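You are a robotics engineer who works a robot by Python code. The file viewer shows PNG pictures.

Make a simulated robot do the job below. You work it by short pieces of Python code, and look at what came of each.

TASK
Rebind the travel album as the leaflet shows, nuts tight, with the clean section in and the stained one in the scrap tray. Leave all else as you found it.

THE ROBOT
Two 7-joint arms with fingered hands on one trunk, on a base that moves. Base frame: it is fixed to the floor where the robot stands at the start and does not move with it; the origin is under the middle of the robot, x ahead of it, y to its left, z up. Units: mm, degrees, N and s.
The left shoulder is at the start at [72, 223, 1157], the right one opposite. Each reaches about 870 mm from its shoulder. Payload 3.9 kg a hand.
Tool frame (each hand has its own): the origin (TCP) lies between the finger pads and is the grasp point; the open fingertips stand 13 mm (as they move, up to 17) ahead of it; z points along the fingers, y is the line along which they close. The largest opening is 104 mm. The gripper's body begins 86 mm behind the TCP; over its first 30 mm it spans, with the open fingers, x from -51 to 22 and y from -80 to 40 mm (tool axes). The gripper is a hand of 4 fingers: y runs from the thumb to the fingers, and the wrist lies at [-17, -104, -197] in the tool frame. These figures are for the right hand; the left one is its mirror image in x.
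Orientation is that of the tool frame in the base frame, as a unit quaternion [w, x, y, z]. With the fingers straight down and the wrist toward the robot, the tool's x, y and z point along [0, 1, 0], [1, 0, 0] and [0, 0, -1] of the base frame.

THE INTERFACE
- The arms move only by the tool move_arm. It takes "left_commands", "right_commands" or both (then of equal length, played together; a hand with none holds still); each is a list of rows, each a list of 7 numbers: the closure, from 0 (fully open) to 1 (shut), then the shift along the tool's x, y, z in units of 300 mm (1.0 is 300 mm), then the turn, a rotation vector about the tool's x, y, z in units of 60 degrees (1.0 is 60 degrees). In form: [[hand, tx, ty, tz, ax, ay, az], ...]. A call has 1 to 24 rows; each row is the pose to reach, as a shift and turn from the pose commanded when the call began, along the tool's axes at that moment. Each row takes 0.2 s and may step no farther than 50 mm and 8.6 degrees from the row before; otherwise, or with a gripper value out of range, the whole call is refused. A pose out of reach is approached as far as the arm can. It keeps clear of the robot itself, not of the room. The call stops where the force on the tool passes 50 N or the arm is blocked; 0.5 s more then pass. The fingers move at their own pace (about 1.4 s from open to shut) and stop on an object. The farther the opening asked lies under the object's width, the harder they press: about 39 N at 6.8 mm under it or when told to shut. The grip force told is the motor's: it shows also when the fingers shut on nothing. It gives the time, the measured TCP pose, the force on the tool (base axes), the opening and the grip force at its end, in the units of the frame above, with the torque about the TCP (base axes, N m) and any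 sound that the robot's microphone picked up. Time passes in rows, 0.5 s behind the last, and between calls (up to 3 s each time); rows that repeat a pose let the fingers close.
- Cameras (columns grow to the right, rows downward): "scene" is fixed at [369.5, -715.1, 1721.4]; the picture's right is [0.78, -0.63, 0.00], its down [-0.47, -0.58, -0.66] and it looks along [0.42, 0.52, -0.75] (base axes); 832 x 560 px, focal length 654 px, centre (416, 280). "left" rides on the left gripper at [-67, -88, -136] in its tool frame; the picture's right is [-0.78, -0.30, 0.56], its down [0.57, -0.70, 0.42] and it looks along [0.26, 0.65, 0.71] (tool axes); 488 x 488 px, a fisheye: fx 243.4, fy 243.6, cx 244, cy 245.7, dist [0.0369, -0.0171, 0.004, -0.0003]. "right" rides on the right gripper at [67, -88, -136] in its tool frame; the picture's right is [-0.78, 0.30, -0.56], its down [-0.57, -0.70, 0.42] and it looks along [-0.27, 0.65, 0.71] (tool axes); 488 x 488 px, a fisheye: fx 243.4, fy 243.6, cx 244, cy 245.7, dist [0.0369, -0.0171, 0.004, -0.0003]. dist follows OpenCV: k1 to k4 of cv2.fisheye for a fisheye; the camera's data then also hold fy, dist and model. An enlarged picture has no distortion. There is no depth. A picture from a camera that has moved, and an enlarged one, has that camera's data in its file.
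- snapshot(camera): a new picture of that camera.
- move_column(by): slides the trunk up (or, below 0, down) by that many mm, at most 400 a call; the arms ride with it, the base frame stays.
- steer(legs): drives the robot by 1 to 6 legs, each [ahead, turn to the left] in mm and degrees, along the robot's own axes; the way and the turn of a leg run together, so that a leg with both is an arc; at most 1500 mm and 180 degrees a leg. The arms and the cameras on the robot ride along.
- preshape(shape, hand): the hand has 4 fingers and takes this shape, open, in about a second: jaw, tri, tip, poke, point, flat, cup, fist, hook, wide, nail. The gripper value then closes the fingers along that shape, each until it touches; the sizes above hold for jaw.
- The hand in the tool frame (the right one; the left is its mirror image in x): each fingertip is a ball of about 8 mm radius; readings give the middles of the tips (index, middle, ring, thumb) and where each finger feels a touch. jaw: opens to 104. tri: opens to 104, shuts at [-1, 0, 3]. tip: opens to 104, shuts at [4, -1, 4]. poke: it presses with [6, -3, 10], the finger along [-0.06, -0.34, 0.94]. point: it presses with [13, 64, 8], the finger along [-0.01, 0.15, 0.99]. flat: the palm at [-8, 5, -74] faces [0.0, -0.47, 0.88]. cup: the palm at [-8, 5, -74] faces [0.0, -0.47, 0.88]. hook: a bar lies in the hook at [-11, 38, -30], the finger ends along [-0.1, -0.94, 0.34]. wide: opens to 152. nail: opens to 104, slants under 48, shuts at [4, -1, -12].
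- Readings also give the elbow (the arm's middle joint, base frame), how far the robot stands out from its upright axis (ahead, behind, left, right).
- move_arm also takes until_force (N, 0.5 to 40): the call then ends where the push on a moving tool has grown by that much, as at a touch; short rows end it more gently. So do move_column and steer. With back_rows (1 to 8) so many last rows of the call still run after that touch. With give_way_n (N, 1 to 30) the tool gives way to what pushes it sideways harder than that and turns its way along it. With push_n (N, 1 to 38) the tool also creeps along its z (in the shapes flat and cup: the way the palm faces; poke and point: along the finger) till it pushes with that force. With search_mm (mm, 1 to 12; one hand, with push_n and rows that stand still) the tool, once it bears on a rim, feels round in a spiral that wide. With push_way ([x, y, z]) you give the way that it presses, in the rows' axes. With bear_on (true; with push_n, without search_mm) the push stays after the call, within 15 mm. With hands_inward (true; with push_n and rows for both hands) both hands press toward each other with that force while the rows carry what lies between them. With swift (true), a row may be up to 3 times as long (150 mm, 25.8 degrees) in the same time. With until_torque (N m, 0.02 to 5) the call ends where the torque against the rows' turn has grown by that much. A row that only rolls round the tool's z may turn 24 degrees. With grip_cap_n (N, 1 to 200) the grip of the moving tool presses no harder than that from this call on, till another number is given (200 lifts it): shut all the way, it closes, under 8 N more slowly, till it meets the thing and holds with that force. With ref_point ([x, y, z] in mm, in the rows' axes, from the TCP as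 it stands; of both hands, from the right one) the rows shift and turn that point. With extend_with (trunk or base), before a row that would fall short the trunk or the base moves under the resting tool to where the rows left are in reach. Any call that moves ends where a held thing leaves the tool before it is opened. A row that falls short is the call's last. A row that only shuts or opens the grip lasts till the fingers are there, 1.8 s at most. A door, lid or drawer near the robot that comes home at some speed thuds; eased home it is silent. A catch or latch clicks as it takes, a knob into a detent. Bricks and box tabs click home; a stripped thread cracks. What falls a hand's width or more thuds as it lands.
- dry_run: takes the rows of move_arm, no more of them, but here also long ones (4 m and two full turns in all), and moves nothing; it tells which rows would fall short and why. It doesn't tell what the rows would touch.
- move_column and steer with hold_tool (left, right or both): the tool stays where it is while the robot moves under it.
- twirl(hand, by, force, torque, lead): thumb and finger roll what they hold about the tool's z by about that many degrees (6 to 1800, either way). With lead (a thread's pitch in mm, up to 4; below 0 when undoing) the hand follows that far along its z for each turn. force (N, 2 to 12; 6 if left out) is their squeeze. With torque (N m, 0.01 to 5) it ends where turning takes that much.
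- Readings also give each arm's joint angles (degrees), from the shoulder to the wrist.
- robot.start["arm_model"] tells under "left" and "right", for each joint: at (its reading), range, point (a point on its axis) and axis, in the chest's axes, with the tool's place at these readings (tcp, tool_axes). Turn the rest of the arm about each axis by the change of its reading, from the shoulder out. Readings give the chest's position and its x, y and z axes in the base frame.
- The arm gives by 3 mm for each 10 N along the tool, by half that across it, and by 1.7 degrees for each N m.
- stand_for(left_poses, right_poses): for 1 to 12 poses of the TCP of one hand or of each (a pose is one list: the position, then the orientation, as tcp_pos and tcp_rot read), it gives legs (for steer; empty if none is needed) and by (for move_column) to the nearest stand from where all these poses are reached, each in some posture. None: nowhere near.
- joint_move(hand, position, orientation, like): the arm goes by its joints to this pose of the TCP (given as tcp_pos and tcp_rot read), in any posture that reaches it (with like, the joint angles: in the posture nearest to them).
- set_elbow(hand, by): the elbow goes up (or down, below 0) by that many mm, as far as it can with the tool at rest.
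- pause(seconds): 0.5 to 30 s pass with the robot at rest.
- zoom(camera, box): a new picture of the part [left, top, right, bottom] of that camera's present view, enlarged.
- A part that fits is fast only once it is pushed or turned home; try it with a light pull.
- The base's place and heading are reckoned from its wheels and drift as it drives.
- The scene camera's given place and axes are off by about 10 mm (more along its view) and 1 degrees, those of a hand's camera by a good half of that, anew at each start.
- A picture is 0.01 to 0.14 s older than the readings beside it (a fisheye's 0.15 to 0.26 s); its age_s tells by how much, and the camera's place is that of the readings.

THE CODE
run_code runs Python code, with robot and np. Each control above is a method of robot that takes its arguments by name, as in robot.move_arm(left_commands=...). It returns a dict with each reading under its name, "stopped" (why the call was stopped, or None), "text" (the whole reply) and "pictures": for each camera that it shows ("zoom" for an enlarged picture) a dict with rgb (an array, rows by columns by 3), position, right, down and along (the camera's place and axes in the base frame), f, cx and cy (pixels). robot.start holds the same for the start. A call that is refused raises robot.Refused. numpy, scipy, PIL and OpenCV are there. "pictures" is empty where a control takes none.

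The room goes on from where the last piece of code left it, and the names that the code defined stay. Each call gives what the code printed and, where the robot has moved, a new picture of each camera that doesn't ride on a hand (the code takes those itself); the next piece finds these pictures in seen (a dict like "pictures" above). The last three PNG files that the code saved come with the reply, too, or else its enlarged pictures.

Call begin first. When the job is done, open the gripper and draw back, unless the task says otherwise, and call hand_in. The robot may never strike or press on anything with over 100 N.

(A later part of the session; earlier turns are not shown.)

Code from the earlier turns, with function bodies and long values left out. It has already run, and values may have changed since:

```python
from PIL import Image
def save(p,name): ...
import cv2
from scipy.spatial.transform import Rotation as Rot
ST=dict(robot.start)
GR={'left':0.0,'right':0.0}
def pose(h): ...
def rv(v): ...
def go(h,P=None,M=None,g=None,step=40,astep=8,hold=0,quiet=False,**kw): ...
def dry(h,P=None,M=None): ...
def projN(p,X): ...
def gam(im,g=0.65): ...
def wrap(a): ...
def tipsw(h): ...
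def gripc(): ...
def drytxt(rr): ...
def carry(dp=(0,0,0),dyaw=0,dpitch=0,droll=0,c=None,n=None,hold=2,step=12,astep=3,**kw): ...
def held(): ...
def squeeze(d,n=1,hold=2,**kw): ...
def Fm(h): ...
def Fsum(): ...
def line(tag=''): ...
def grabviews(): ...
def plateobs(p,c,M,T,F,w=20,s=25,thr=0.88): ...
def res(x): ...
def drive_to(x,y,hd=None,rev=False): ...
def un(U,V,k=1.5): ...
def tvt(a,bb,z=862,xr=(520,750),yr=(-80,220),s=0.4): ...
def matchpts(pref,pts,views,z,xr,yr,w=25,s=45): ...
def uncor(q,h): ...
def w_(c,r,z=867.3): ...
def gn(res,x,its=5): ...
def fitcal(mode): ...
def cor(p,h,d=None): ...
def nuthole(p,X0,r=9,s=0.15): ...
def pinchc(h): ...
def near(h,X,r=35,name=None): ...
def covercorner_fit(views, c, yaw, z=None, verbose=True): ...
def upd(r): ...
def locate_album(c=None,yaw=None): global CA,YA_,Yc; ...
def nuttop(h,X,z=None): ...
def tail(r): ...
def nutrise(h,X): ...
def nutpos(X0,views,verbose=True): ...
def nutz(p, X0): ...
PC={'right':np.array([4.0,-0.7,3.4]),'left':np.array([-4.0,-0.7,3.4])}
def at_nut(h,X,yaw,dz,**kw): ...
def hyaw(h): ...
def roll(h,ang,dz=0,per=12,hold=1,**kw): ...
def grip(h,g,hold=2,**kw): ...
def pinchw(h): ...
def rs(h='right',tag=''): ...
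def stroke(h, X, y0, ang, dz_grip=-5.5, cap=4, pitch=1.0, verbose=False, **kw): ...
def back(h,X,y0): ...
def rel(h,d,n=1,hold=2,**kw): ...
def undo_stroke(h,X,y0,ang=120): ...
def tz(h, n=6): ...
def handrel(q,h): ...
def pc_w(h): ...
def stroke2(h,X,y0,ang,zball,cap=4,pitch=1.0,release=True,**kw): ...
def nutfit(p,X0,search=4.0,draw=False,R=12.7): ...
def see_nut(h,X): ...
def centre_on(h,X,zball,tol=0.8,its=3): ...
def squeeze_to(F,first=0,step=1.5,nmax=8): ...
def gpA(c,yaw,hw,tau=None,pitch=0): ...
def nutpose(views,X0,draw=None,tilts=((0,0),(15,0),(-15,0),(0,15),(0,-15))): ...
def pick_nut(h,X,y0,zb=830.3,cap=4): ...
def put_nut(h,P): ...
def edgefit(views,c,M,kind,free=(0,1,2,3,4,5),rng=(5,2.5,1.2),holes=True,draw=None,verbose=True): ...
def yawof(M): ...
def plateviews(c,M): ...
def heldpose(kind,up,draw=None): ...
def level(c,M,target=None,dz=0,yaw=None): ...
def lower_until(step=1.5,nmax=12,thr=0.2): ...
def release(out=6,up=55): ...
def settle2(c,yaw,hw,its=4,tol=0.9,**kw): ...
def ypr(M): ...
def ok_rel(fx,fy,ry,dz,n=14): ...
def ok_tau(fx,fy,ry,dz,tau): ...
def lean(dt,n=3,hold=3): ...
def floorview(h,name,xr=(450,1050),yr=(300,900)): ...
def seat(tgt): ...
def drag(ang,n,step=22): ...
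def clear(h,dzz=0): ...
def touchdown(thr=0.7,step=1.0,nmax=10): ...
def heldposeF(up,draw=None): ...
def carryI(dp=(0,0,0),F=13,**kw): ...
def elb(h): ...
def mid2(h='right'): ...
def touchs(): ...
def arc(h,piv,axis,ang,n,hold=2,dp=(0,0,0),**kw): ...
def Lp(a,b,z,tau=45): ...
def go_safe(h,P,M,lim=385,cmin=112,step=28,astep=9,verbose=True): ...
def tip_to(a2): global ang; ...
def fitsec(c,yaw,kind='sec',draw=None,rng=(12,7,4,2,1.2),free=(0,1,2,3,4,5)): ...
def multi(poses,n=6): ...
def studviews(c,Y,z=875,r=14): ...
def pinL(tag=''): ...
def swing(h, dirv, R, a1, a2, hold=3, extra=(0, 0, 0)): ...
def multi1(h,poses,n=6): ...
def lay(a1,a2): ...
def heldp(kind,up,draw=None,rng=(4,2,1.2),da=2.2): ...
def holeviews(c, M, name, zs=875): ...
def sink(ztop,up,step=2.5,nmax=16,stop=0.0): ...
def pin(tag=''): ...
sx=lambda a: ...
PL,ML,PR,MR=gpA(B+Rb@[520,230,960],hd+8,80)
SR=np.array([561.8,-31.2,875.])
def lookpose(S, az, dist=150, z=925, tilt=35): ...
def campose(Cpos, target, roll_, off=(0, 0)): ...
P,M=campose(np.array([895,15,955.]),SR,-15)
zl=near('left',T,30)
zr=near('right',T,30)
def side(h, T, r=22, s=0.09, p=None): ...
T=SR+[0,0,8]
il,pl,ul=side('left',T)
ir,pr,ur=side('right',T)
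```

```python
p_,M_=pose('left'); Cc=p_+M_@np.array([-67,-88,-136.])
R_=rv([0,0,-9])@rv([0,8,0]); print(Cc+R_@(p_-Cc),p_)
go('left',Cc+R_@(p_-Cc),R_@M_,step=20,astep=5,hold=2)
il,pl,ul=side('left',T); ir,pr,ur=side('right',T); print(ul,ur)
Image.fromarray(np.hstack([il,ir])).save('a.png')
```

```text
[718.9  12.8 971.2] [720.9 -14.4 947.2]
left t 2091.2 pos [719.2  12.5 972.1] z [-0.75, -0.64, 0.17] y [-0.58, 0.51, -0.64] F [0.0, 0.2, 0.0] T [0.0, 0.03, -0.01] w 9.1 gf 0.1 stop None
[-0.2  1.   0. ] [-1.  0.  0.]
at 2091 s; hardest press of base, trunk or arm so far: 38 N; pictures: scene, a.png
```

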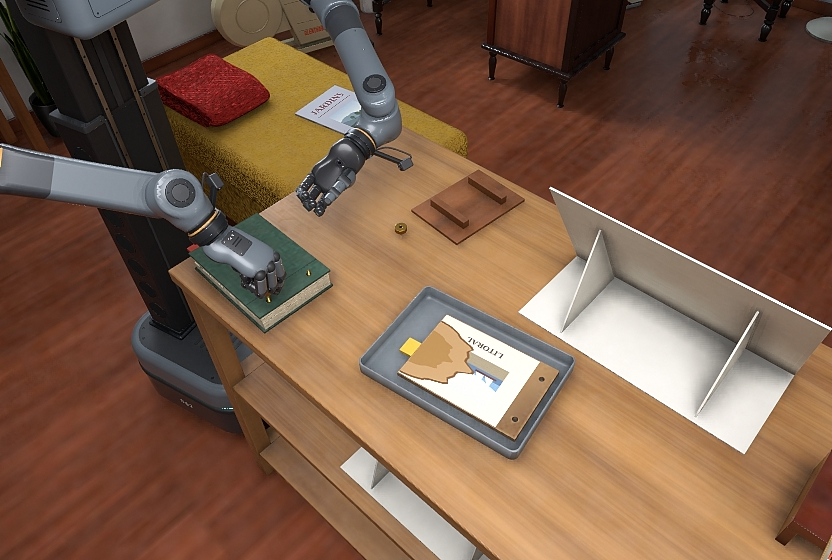

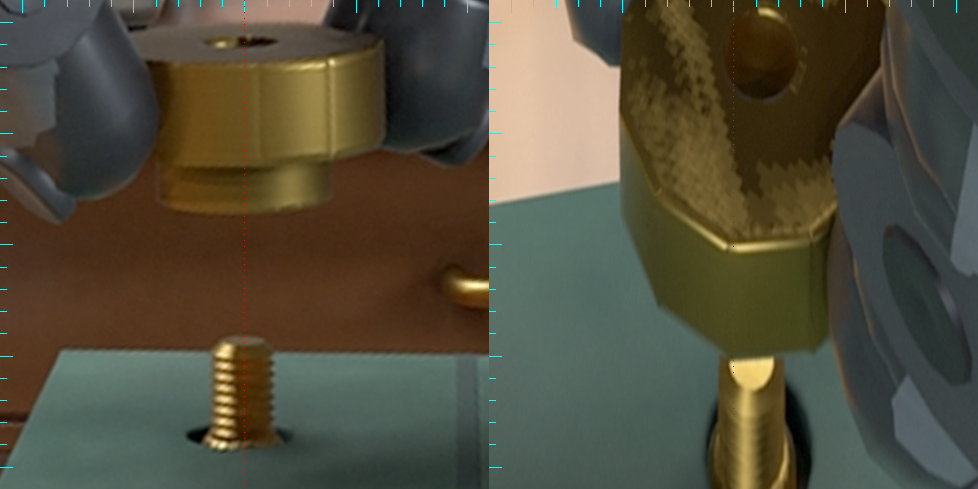

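```python
rel('right',[0.9,-0.1,-9],n=4,hold=4); rs()
def both(T):
    il,pl,ul=side('left',T); ir,pr,ur=side('right',T)
    Image.fromarray(np.hstack([il,ir])).save('a.png'); return ul,ur
T=SR+[0,0,2]; print(both(T))
```

```text
2092.9 pinch [563.1 -30.5 887.2] yaw -59.9 w 17.3 gf 3.6 F [ 0.2 -0.1 -0.4] T [0.01, 0.01, 0.04] ['touch: [[5.7, 10.8, 5.3], -, -, [2.3, -14.3, 3.2]]']
(array([-0.2,  1. ,  0. ]), array([-1. ,  0.1,  0. ]))
at 2093 s; hardest press of base, trunk or arm so far: 38 N; pictures: scene, a.png
```

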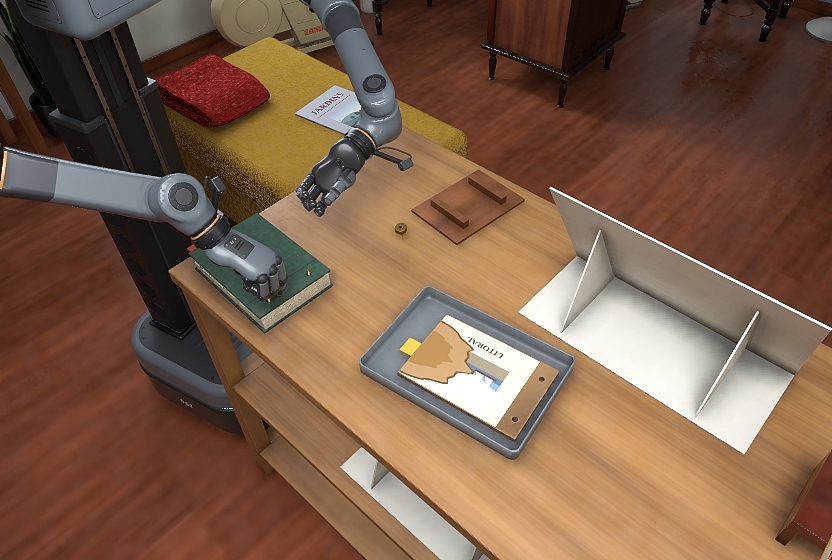

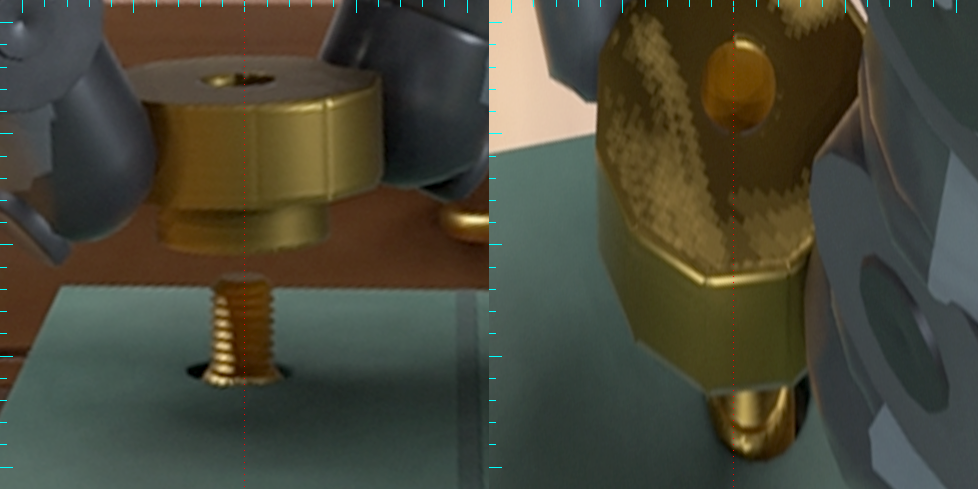

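```python
rel('right',[-1.0,0,-1.5],n=2,hold=4); rs(); print(both(T))
```

```text
2094.2 pinch [559.6 -31.2 887.2] yaw -59.9 w 17.3 gf 3.7 F [ 0.1 -0.1 -0.3] T [0.01, 0.02, -0.01] ['touch: [[6.3, 10.9, 5.0], -, -, [1.5, -13.9, 2.3]]']
(array([-0.2,  1. ,  0. ]), array([-1.,  0.,  0.]))
at 2094 s; hardest press of base, trunk or arm so far: 38 N; pictures: scene, a.png
```

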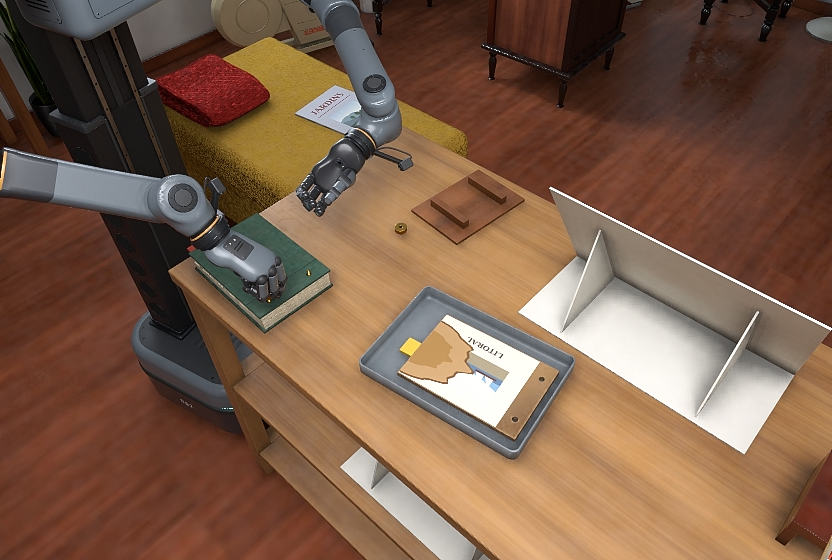

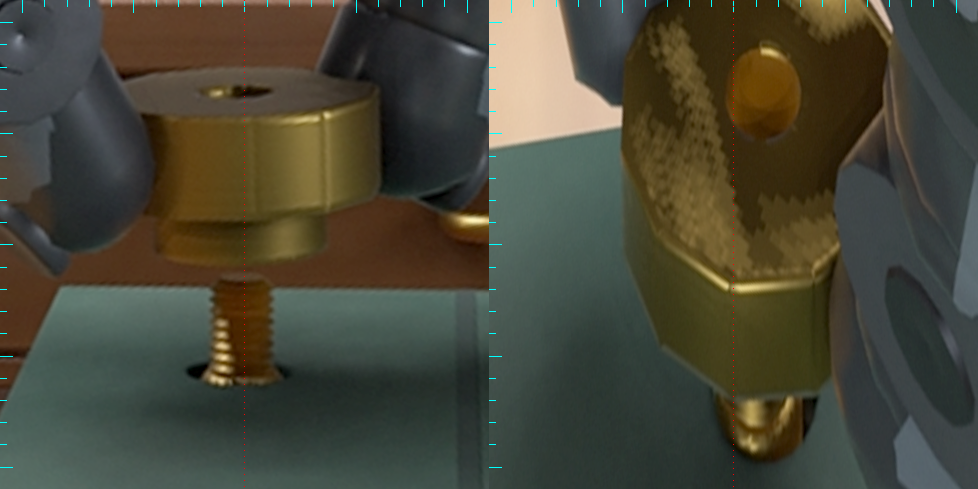

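```python
f0=Fm('right')
for i in range(9):
    rel('right',[0,0,-1.0],hold=3); f=Fm('right'); print(i,pinchw('right'),f)
    if f[2]-f0[2]>1.2: break
T=SR+[0,0,0]; both(T)
```

```text
0 [560.5 -30.3 885.5] [-0.4 -0.2 -0.6]
1 [562.3 -31.5 886. ] [ 0.   0.2 -0.4]
2 [560.8 -32.3 882.2] [-0.  -0.3 -0.2]
3 [560.8 -32.5 881.9] [ 0.3  0.1 -0.6]
4 [560.  -31.5 881.5] [ 0.1  0.1 -0.3]
5 [560.7 -31.2 881.3] [ 0.5 -0.2 -0.3]
6 [559.5 -30.1 879.7] [ 0.6 -0.  -0.7]
7 [560.2 -31.  879.6] [0.7 0.1 1.1]
at 2102 s; hardest press of base, trunk or arm so far: 38 N; pictures: scene, a.png
```

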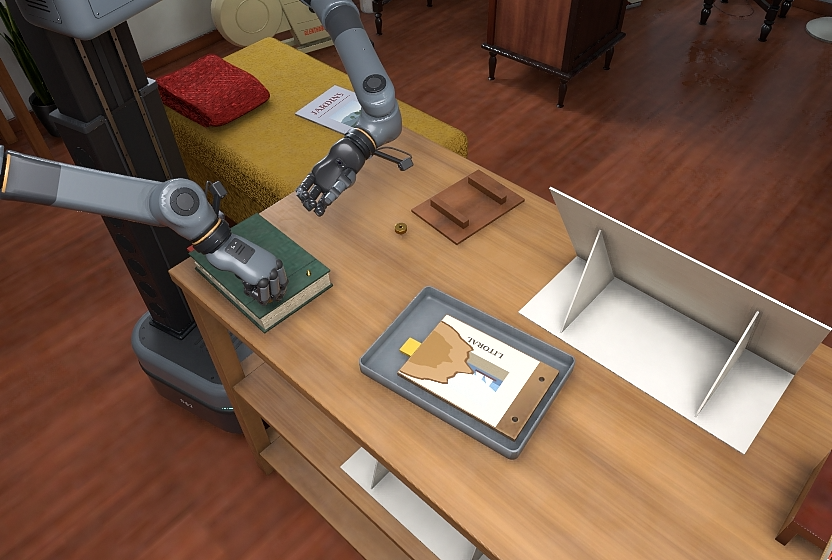

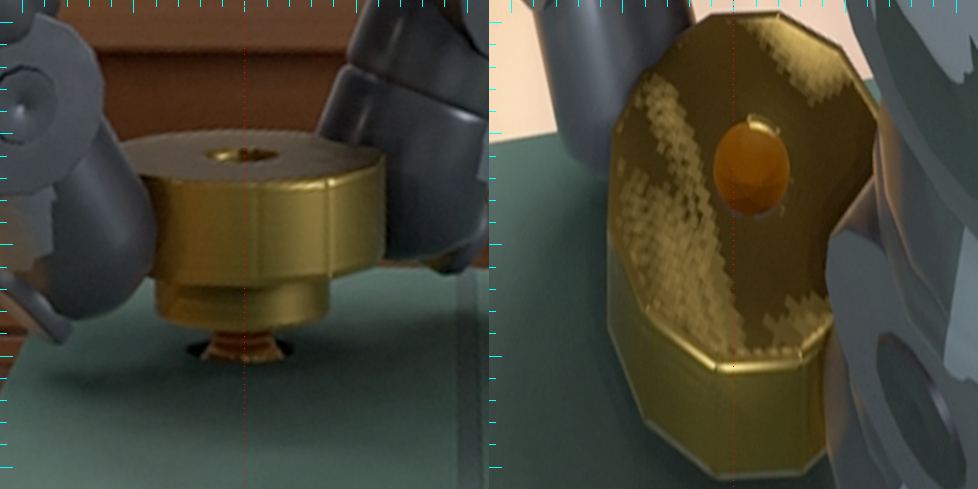

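```python
r=roll('right',-70,-0.2,per=8,hold=3); rs(); print(r['stopped'],ST.get('sound'))
print([l for l in ST['text'].split('\n') if 'sound' in l or 'heard' in l])
both(T)
```

```text
2104.0 pinch [559.4 -29.4 878.4] yaw -130.0 w 16.8 gf 4.2 F [-2.3  0.8  1.5] T [0.0, -0.01, 0.06] ['touch: [[5.8, 10.2, 4.6], -, -, [1.3, -14.1, 2.7]]']
None None
[]
at 2104 s; hardest press of base, trunk or arm so far: 38 N; pictures: scene, a.png
```

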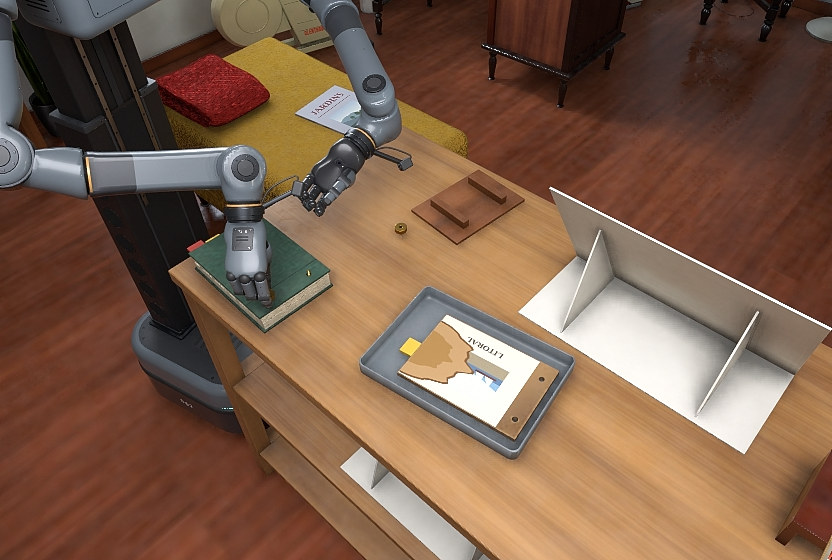

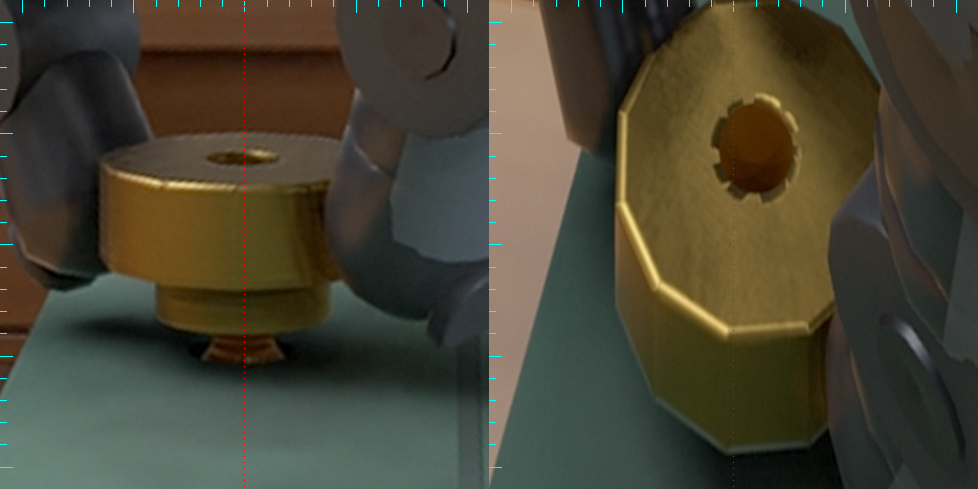

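```python
print('left F',ST['left_wrist_force'] if 'left_wrist_force' in ST else Fm('left'))
rel('left',[55,10,10],n=3,hold=1)
rel('right',[-0.7,0.2,0],hold=3); print(Fm('right'))
for i in range(3):
    rel('right',[0,0,1.0],hold=4); print(pinchw('right'),Fm('right'))
both(T)
```

```text
left F [0.5, 0.1, 0.0]
[-1.8  0.4  1.1]
[560.  -29.4 878.6] [-0.5  0.5 -0.8]
[561.  -29.9 879.4] [-1.3  1.8 -1.9]
[560.  -30.2 881.3] [-0.9  1.4 -3.5]
at 2109 s; hardest press of base, trunk or arm so far: 38 N; pictures: scene, a.png
```

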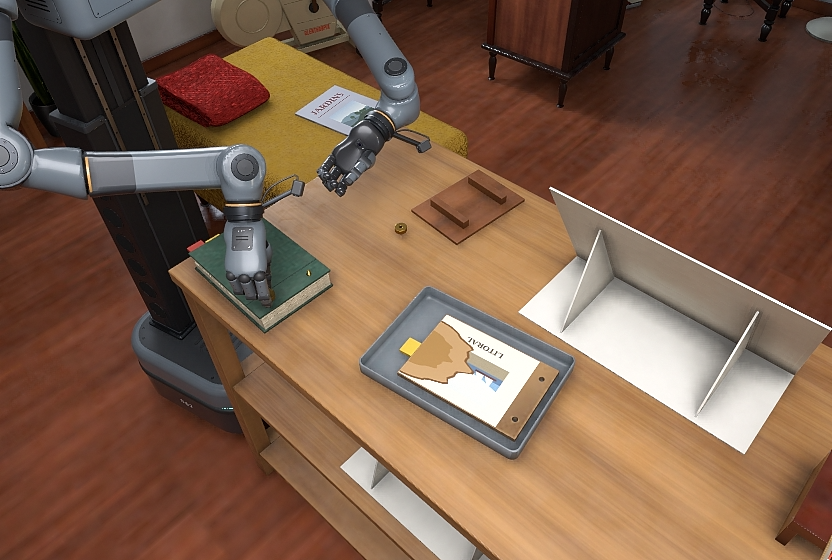

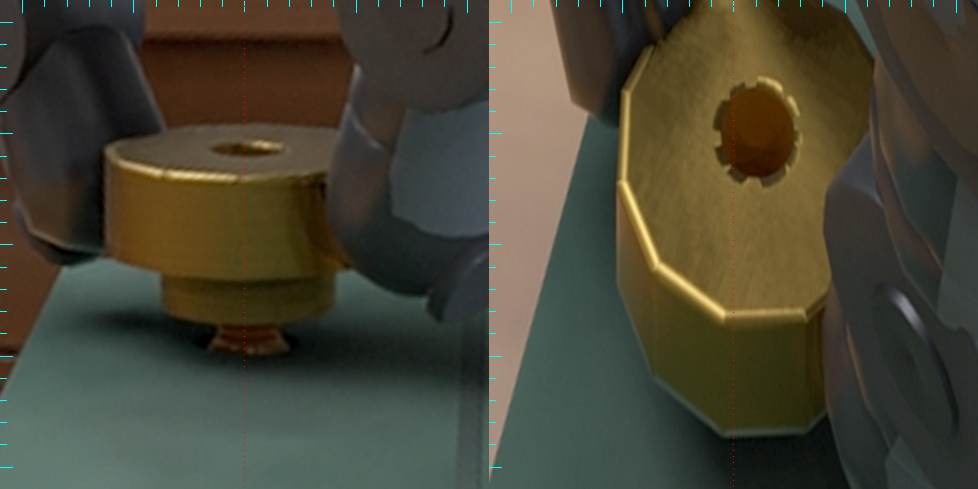

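```python
rel('right',[0,0,-2],hold=1); grip('right',0.62,hold=2)
YS=-10
XN=np.array([560.5,-31.2,882.8])
for i in range(4):
    Xs=stroke2('right',XN,YS,-120,max(878.3,XN[2]-4.0))
    if Xs is None: break
    XN=Xs-[0,0,0.333]
both(T)
```

```text
stroke 2121.8 nut [561.7 -32.1 882.8] w 21.2 20.3 F [-0.3 -1.8  0.4] Tz 0.03 pinch [562.1 -30.2 880.4]
stroke 2131.6 nut [561.6 -31.8 882.5] w 20.1 19.6 F [-2.  -0.1 -0.3] Tz 0.03 pinch [560.8 -30.9 877.6]
stroke 2141.4 nut [562.2 -30.8 882.1] w 19.7 20.3 F [-1.9 -1.3  0.5] Tz 0.03 pinch [560.8 -30.2 878.2]
stroke 2152.3 nut [560.8 -30.9 881.8] w 21.0 21.6 F [-2.2 -1.   0.2] Tz 0.03 pinch [560.5 -30.3 878. ]
at 2154 s; hardest press of base, trunk or arm so far: 38 N; pictures: scene, a.png
```

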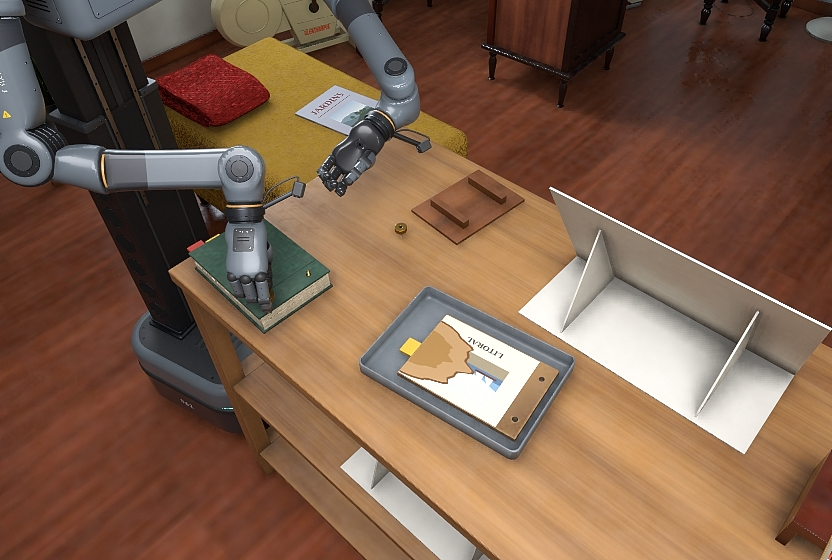

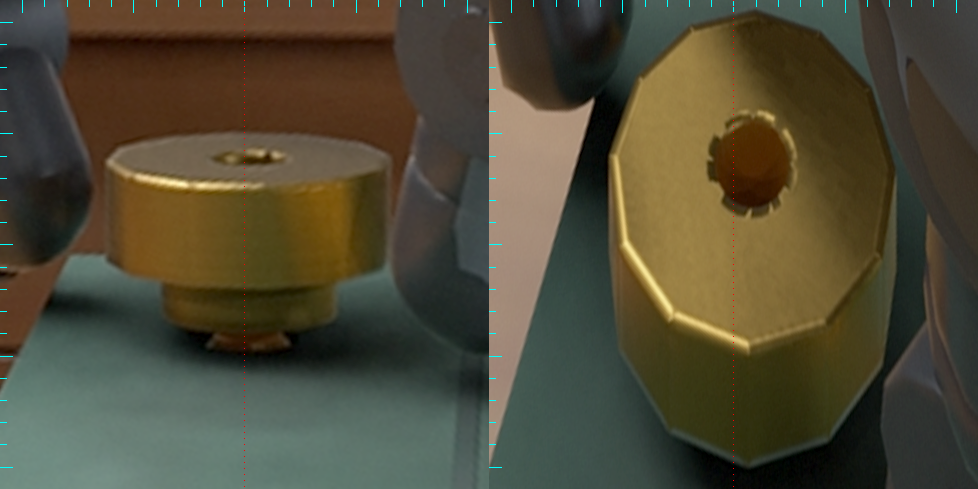

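```python
def roll2(h,ang,d,per=12,hold=1,**kw):
    t=pose(h)[1].T@np.array(d,float)
    n=int(np.ceil(abs(ang)/per)); rows=[[GR[h]]+[float(x) for x in t*i/n/300]+[0,0,float(-ang*i/n/60)] for i in range(1,n+1)]
    return upd(robot.move_arm(**{h+'_commands':rows+[rows[-1]]*hold},ref_point=[float(PC[h][0]),float(PC[h][1]),0],**kw))
def sounds(): return [l for l in ST['text'].split('\n') if any(w in l.lower() for w in ('sound','heard','click','crack','thud'))]
def stroke3(h,X,y0,ang,zball,cap=4,sh=(-1.2,-0.7),release=True,**kw):
    e=wrap(y0-hyaw(h))
    if abs(e)>2: roll(h,e,per=14,hold=2)
    Xs=centre_on(h,X,zball)
    if Xs is None: return None
    grip(h,1.0,hold=3,grip_cap_n=cap); w=ST[h+'_grip_width']; f0=Fm(h)
    if w<12: print('bad grip'); rs(h); return None
    ph0=nutfit(handrel(near(h,Xs,26),h),Xs)[2]
    k=abs(ang)/120
    r=roll2(h,ang,[sh[0]*k,sh[1]*k,ang/360*0.5],hold=3,**kw); f=Fm(h); sd=sounds()
    t_=tz(h,4); ph1=nutfit(handrel(near(h,Xs,26),h),Xs)[2]
    print('stroke',ST['t'],'nut',Xs,'w',w,ST[h+'_grip_width'],'F',f0,f,'Tz',t_,'yaw',round(hyaw(h),1),'ph',ph0,ph1,'pz',pinchw(h)[2].round(1),r['stopped'],sd)
    LASTT[0]=t_
    if r['stopped'] and 'until_torque' not in kw: return None
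    if release: grip(h,0.62,hold=1)
    return Xs
LASTT=[0]
for i in range(4):
    Xs=stroke3('right',XN,YS,-120,878.0)
    if Xs is None: break
    XN=Xs-[0,0,0.3]
both(T)
```

```text
stroke 2162.7 nut [560.1 -31.9 881.5] w 21.9 20.2 F [ 0.6 -0.2 -0.1] [-1.1 -1.2  0.3] Tz 0.018 yaw -130.0 ph 15.0 12.5 pz 879.1 None []
stroke 2175.3 nut [558.4 -30.2 881.2] w 17.5 17.4 F [1.  0.1 0.1] [-0.  -0.6  0.2] Tz 0.028 yaw -130.0 ph 15.0 20.0 pz 877.7 None []
stroke 2187.7 nut [559.  -32.  880.9] w 21.6 20.7 F [ 0.9  0.1 -0.1] [-2.3  0.  -0. ] Tz 0.017 yaw -130.3 ph 17.5 20.0 pz 877.8 None []
stroke 2200.7 nut [560.7 -30.  880.6] w 19.3 16.0 F [0.4 0.1 0.3] [-2.   1.6  0.4] Tz 0.026 yaw -129.6 ph 17.5 7.5 pz 877.7 None []
at 2203 s; hardest press of base, trunk or arm so far: 38 N; pictures: scene, a.png
```

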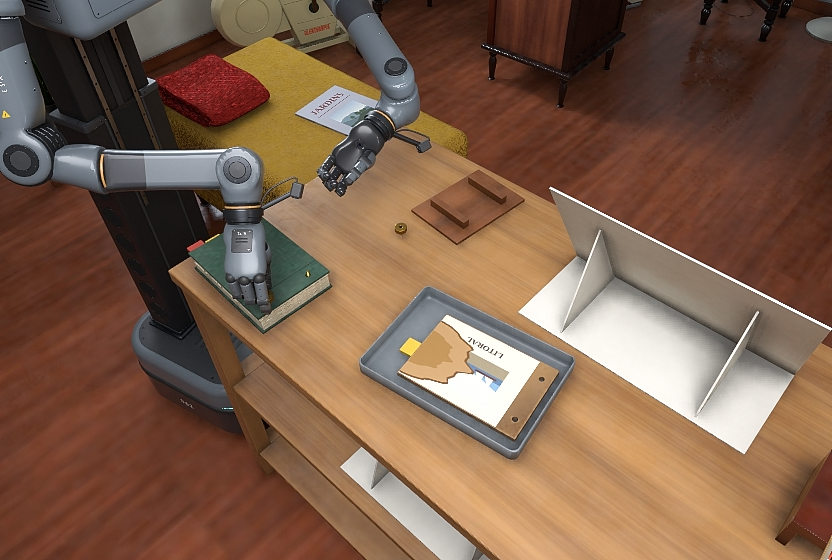

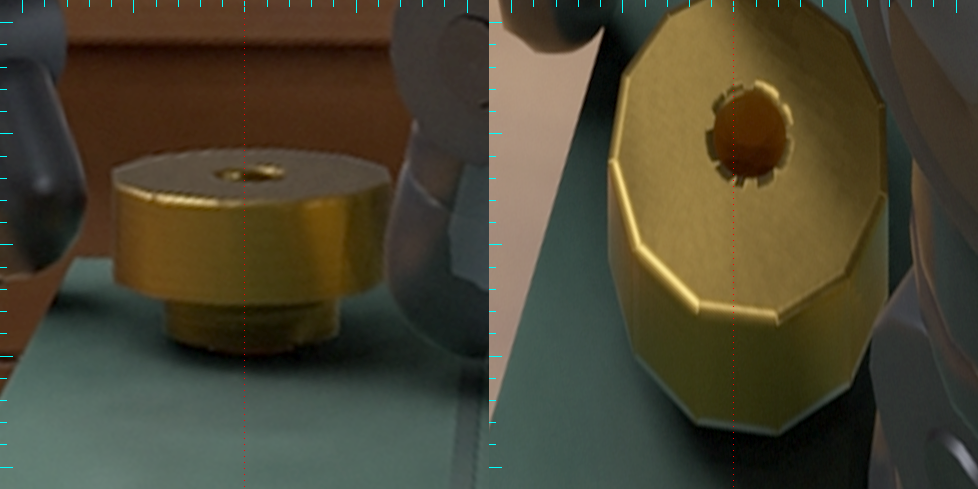

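```python
for i in range(4):
    Xs=stroke3('right',XN,YS,-120,878.0,until_torque=0.06)
    if Xs is None: break
    XN=Xs-[0,0,0.25]
    if LASTT[0]>0.05: break
both(T)
```

```text
stroke 2215.0 nut [558.7 -32.7 880.3] w 22.0 19.6 F [ 0.2 -0.1  0.1] [-1.7  3.4  0.2] Tz 0.02 yaw -130.1 ph 2.5 25.0 pz 878.3 None []
nut not clear [562.6 -32.9 880. ] 3.8427949256411207
at 2219 s; hardest press of base, trunk or arm so far: 38 N; pictures: scene, bad.png, a.png
```

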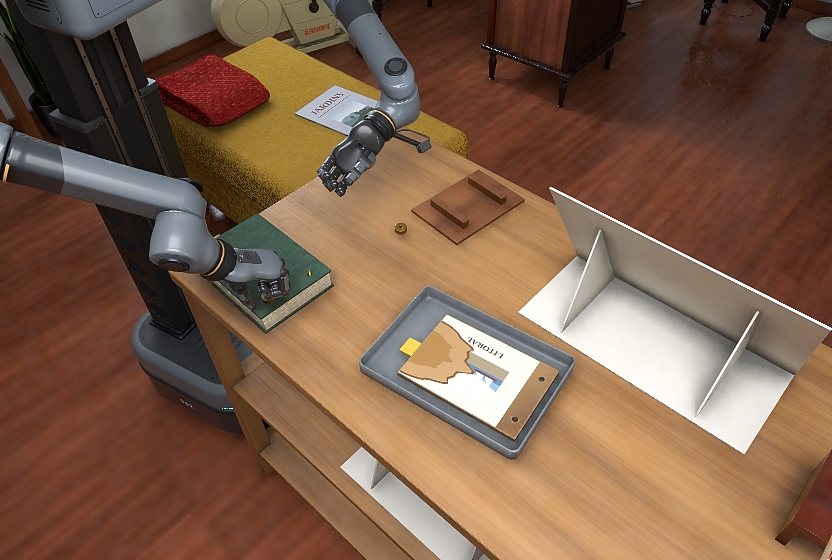

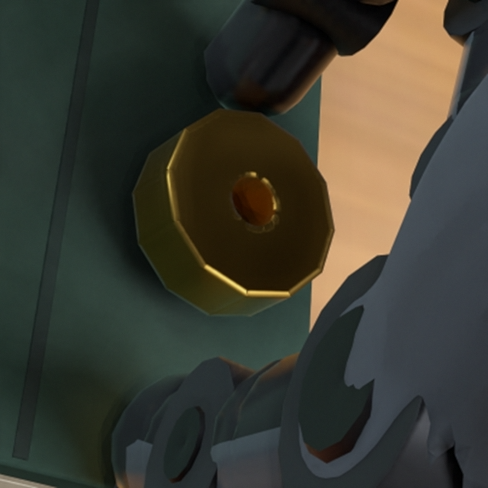

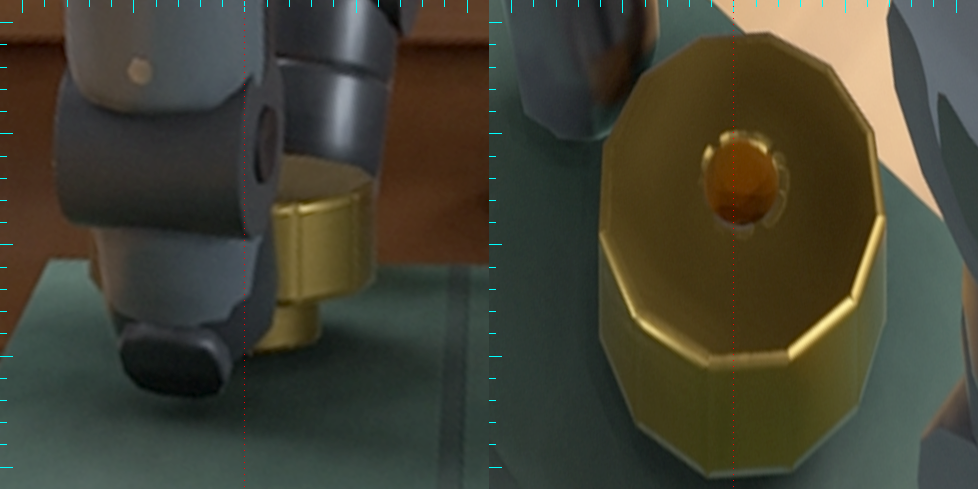

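```python
def centre_on(h,X,zball,tol=0.8,its=3):
    for i in range(its):
        p=handrel(near(h,X,26),h); Xs,sc,ph=nutfit(p,X,search=5.5)
        if sc<1.8 or np.linalg.norm(Xs-X)>5.3: print('nut not clear',Xs,sc); save(p,'bad.png'); return None
        X=Xs; d=np.array([X[0],X[1],zball])-pc_w(h)
        if np.linalg.norm(d[:2])<tol and -0.6<d[2]<0.7: break
        rel(h,d*0.7,hold=2)
    return X
def tzq(h):
    p,M=pose(h); r_=(pinchw(h)-p)/1000; return ST[h+'_wrist_torque'][2]-np.cross(r_,Fm(h))[2]
def stroke4(h,X,y0,ang,zball,cap=4,part=40,tmax=0.055,release=True,**kw):
    e=wrap(y0-hyaw(h))
    if abs(e)>2: roll(h,e,per=14,hold=2)
    Xs=centre_on(h,X,zball)
    if Xs is None: return None
    grip(h,1.0,hold=3,grip_cap_n=cap); w=ST[h+'_grip_width']; f=Fm(h); log=[]
    if w<12: print('bad grip'); rs(h); return None
    n=int(round(abs(ang)/part)); LASTT[0]=0
    for k in range(n):
        sh=np.clip(f[:2]*0.45,-1.2,1.2)
        r=roll2(h,ang/n,[sh[0],sh[1],-0.05],per=10,hold=3,**kw); f=Fm(h); sd=sounds(); t_=tzq(h)
        if t_>0.04: t_=tz(h,4)
        log.append((f.round(1).tolist(),round(float(t_),3),sd if sd else ''))
        LASTT[0]=t_
        if t_>tmax or r['stopped']: break
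    print('stroke',ST['t'],Xs,'w',w,ST[h+'_grip_width'],'yaw',round(hyaw(h),1),log,r['stopped'])
    if release: grip(h,0.62,hold=1)
    return Xs
XN=np.array([562.6,-32.9,880.4])
for i in range(4):
    Xs=stroke4('right',XN,YS,-120,878.2)
    if Xs is None: break
    XN=Xs-[0,0,0.24]
    if LASTT[0]>0.05: break
both(T)
```

```text
stroke 2226.6 [561.7 -33.4 880.4] w 16.1 18.2 yaw -129.9 [([-0.5, 0.1, 0.5], 0.028, ''), ([-1.6, -0.4, -0.5], 0.018, ''), ([-0.4, 0.8, -0.2], -0.004, '')] None
stroke 2238.8 [561.9 -32.2 880.2] w 18.9 19.5 yaw -130.3 [([1.4, -1.0, 0.4], 0.027, ''), ([-1.2, -1.2, 0.2], 0.011, ''), ([0.2, -3.2, 0.1], 0.006, '')] None
stroke 2251.2 [561.9 -32.  879.9] w 20.3 21.3 yaw -129.8 [([0.0, -0.0, 0.1], -0.02, ''), ([-0.5, -0.5, 0.3], 0.021, ''), ([-0.8, 0.5, -0.4], 0.018, '')] None
stroke 2264.7 [560.8 -32.9 879.7] w 16.9 16.5 yaw -129.9 [([1.8, 0.2, 0.2], 0.005, ''), ([-0.7, -0.8, 0.2], 0.012, ''), ([-2.5, -0.3, 0.1], 0.028, '')] None
at 2266 s; hardest press of base, trunk or arm so far: 38 N; pictures: scene, a.png
```

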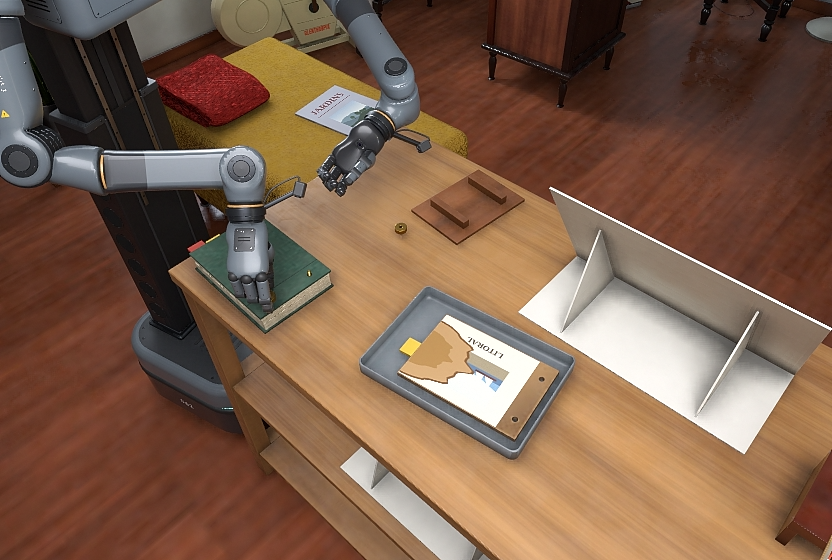

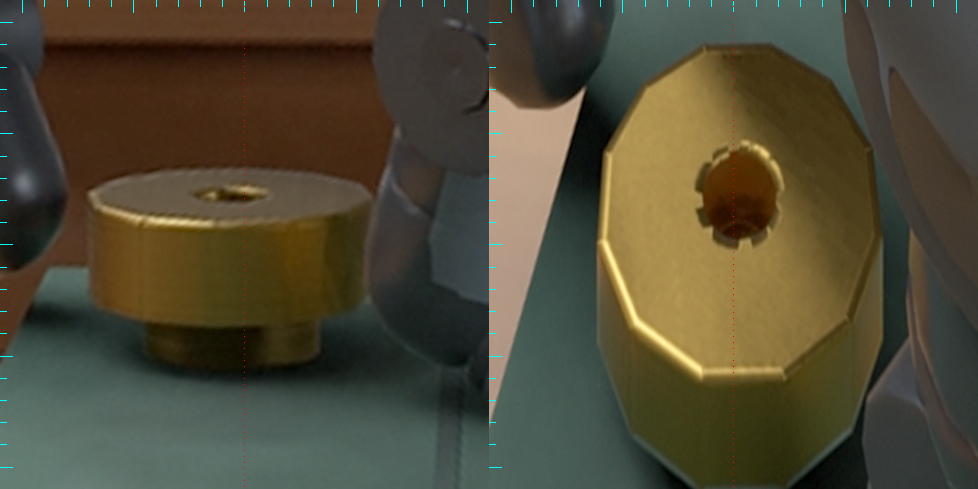

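```python
XN[2]=879.6
for i in range(4):
    Xs=stroke4('right',XN,YS,-120,878.2,part=30)
    if Xs is None: break
    XN=Xs.copy(); XN[2]=879.4
    if LASTT[0]>0.05: break
both(T)
```

```text
stroke 2277.8 [561.7 -32.  879.6] w 21.9 21.3 yaw -70.2 [([0.3, -0.4, 0.4], 0.05, ''), ([-0.6, -0.1, -0.1], 0.072, '')] None
at 2279 s; hardest press of base, trunk or arm so far: 38 N; pictures: scene, a.png
```

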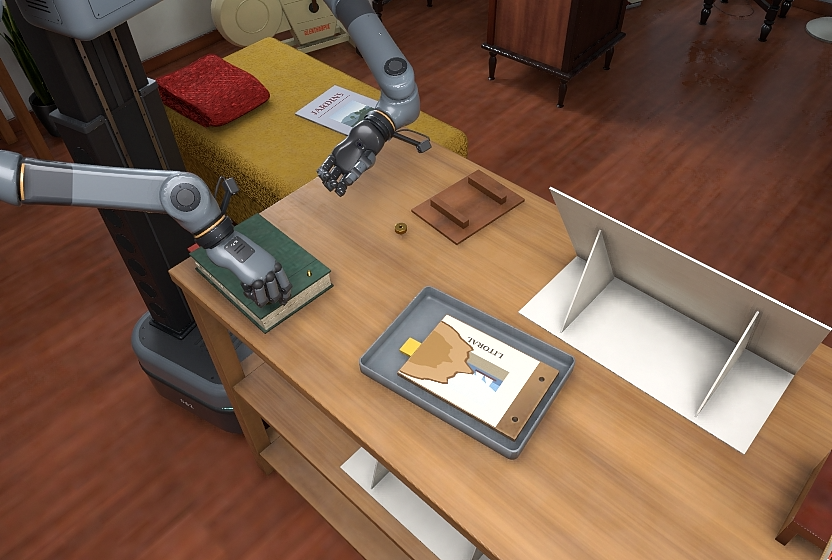

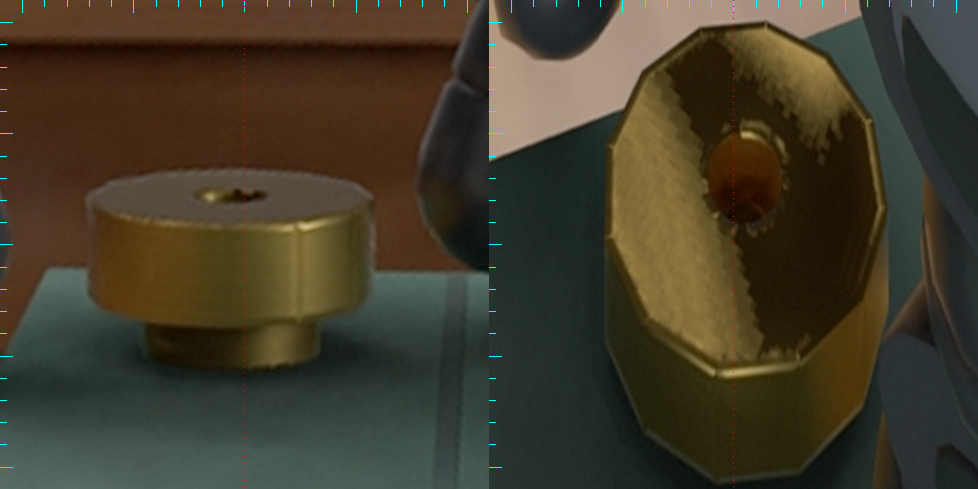

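```python
XRn=XN.copy()
LP,LM=pose('left')
rel('right',[0,0,20],n=3,hold=0); rel('right',[0,0,45],n=2,hold=0)
go('left',LP+[60,20,50],LM,step=30,quiet=True); go('left',PL+[0,0,30],ML,step=35,hold=1)
N1=np.array([875,-4.4,833.5])
at_nut('right',N1,-60,110,step=35,hold=0); at_nut('right',N1,-60,45,step=25,hold=3)
p=handrel(near('right',N1,40),'right'); X1,sc,ph,im=nutfit(p,N1,search=6.0,draw=True); print(X1,sc,ph)
Image.fromarray(im).save('nf.png'); print(ST['right_joint angles'],ST['right_elbow'])
```

```text
left t 2285.3 pos [1059.4  153.3 1012.9] z [-0.44, -0.33, -0.84] y [0.73, 0.42, -0.54] F [-0.5, 0.3, -0.3] T [0.0, 0.01, -0.01] w 9.1 gf 0.1 stop None
[877.2  -6.4 833.5] 4.8623493006220215 20.0
[39.6, 10.2, -64.7, 65.2, 6.7, -55.1, 65.1] [490.0, 203.5, 1153.4]
at 2289 s; hardest press of base, trunk or arm so far: 38 N; pictures: scene, nf.png
```

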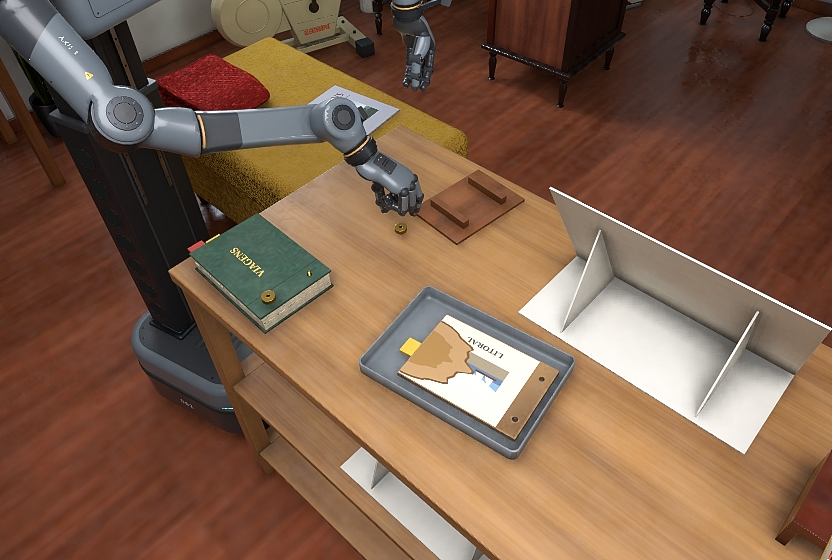

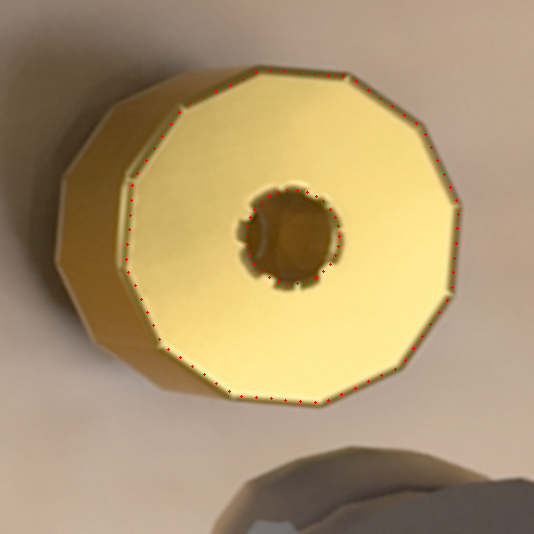

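```python
XL_=pick_nut('right',X1,-65)
rel('right',[0,0,12],n=4,hold=0); rel('right',[0,0,78],n=4,hold=3); rs()
z1=near('right',pinchw('right'),30)
x,s=nutpose([handrel(z1,'right')],pinchw('right')+[0,0,3],draw='b.png'); print(x,s,x[:3]-pinchw('right'))
SL=np.array([651.5,-23.0,875.])
if ST['right_grip_width']>12:
    at_nut('right',SL,-60,45,step=20,hold=2); rs()
P,M=campose(np.array([985,25,965.]),SL,-15)
print(P,dry('left',P,M))
```

```text
around 2293.0 pinch [877.7  -6.5 830.2] yaw -65.0 w 39.5 gf 0.0 F [ 0.5 -0.1  0.2] T [0.01, 0.02, 0.0] []
shut 2294.8 pinch [877.1  -5.2 830.4] yaw -65.0 w 22.4 gf 3.9 F [-0.2  0.1  0.1] T [0.01, 0.01, 0.01] ['touch: [[7.5, 11.2, 3.3], -, -, [1.4, -13.1, 2.7]]']
 2297.5 pinch [876.3  -4.8 920.7] yaw -65.0 w 22.3 gf 4.4 F [-0.1  0.1 -0.4] T [-0.02, 0.02, 0.01] ['touch: [[7.8, 10.5, 4.1], -, -, [1.0, -13.1, 3.0]]']
[877.   -5.  924.2  -2.5   2.1  13.5] 0.7261463169552604 [ 0.7 -0.2  3.5]
 2300.7 pinch [651.9 -22.7 921.2] yaw -59.9 w 22.4 gf 3.9 F [-0.4 -0.1 -0.3] T [0.01, 0.03, -0.03] ['touch: [[8.9, 10.5, 4.0], -, -, [1.1, -14.1, 3.1]]']
[813.   -7.  954.2] every row is in reach
left fingertips at the last pose, as now bent (base frame): [[808.0, -8.0, 939.0], [798.0, 2.0, 952.0], [790.0, 15.0, 965.0], [819.0, -14.0, 965.0]]
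at 2301 s; hardest press of base, trunk or arm so far: 38 N; pictures: scene, b.png
```

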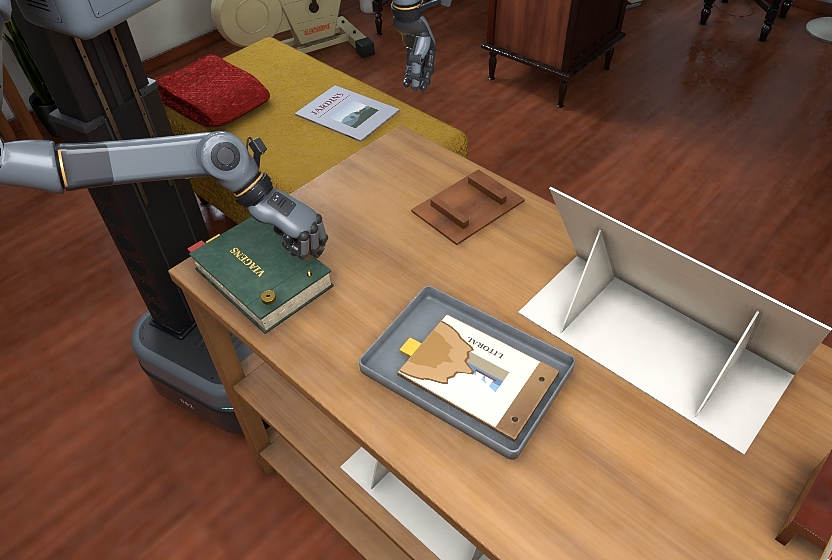

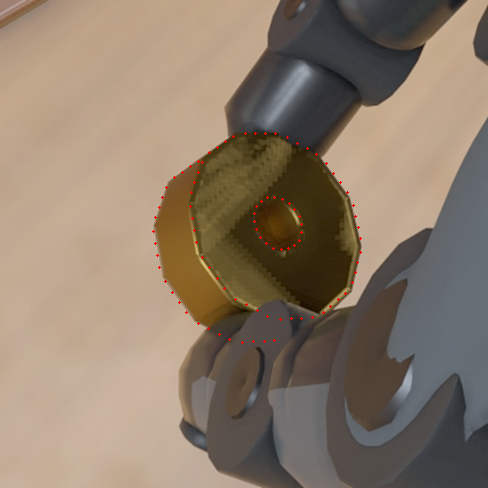

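```python
P=LP+[85,8,0]; print(P,dry('left',P,LM))
go('left',P+[20,10,30],LM,step=30,quiet=True); go('left',P,LM,step=20,hold=1)
rel('right',[0,0,897-pc_w('right')[2]],n=4,hold=3); rs()
T=SL+[0,0,8]; print(both(T))
```

```text
[860.4  31.1 981.2] every row is in reach
left fingertips at the last pose, as now bent (base frame): [[853.0, 31.0, 967.0], [847.0, 42.0, 982.0], [843.0, 56.0, 996.0], [867.0, 23.0, 991.0]]
left t 2304.6 pos [861.8  32.6 981.1] z [-0.75, -0.64, 0.17] y [-0.57, 0.51, -0.64] F [0.9, -0.8, -0.1] T [-0.02, 0.0, -0.01] w 9.1 gf 0.1 stop None
 2306.1 pinch [652.  -23.  897.3] yaw -59.9 w 22.3 gf 3.7 F [-0.1 -0.  -0.6] T [-0.01, 0.04, 0.0] ['touch: [[8.0, 10.9, 4.2], -, -, [1.1, -12.4, 2.8]]']
(array([-0.2,  1. ,  0. ]), array([-1. ,  0.1,  0. ]))
at 2306 s; hardest press of base, trunk or arm so far: 38 N; pictures: scene, a.png
```

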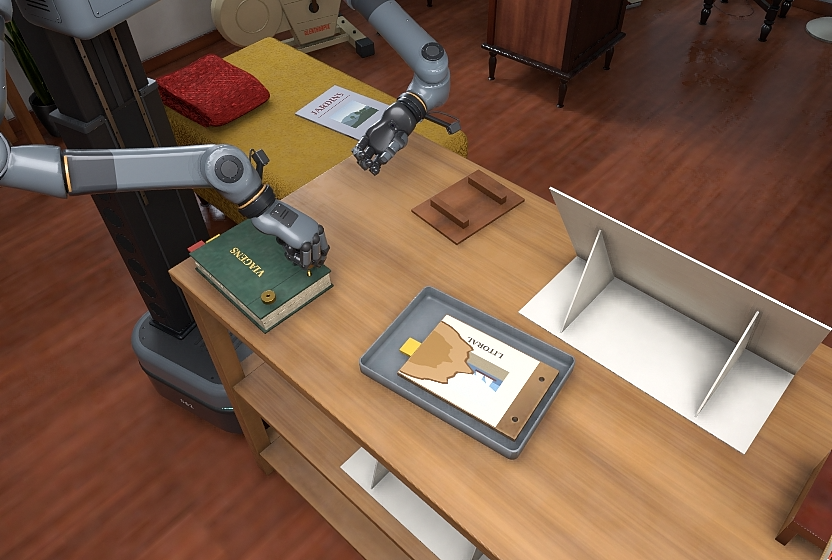

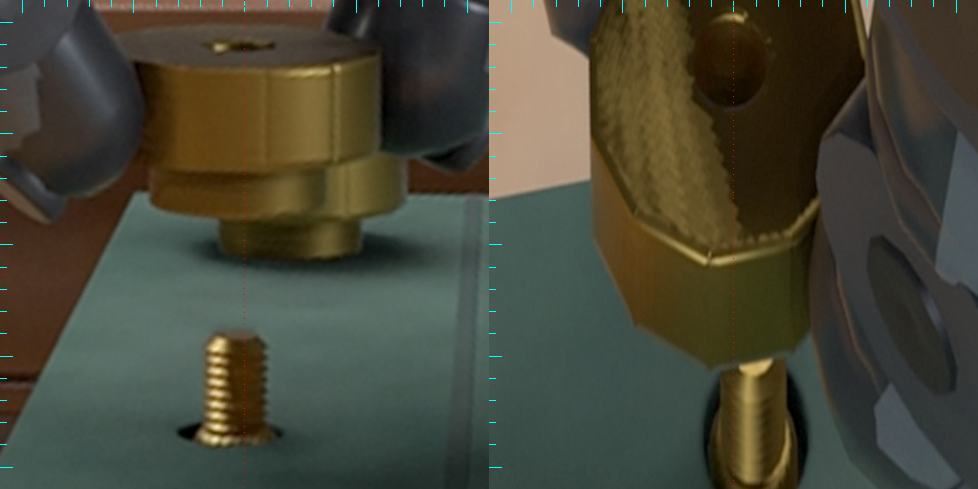

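```python
rel('right',[-2.3,-0.6,-8.5],n=4,hold=4); rs()
T=SL+[0,0,2]; print(both(T))
```

```text
2307.8 pinch [650.  -23.3 889.3] yaw -59.9 w 21.9 gf 4.6 F [-0.4 -0.3 -0.6] T [-0.02, 0.0, 0.0] ['touch: [[8.4, 11.1, 4.1], -, -, [0.8, -12.2, 2.6]]']
(array([-0.2,  1. ,  0. ]), array([-1.,  0.,  0.]))
at 2308 s; hardest press of base, trunk or arm so far: 38 N; pictures: scene, a.png
```

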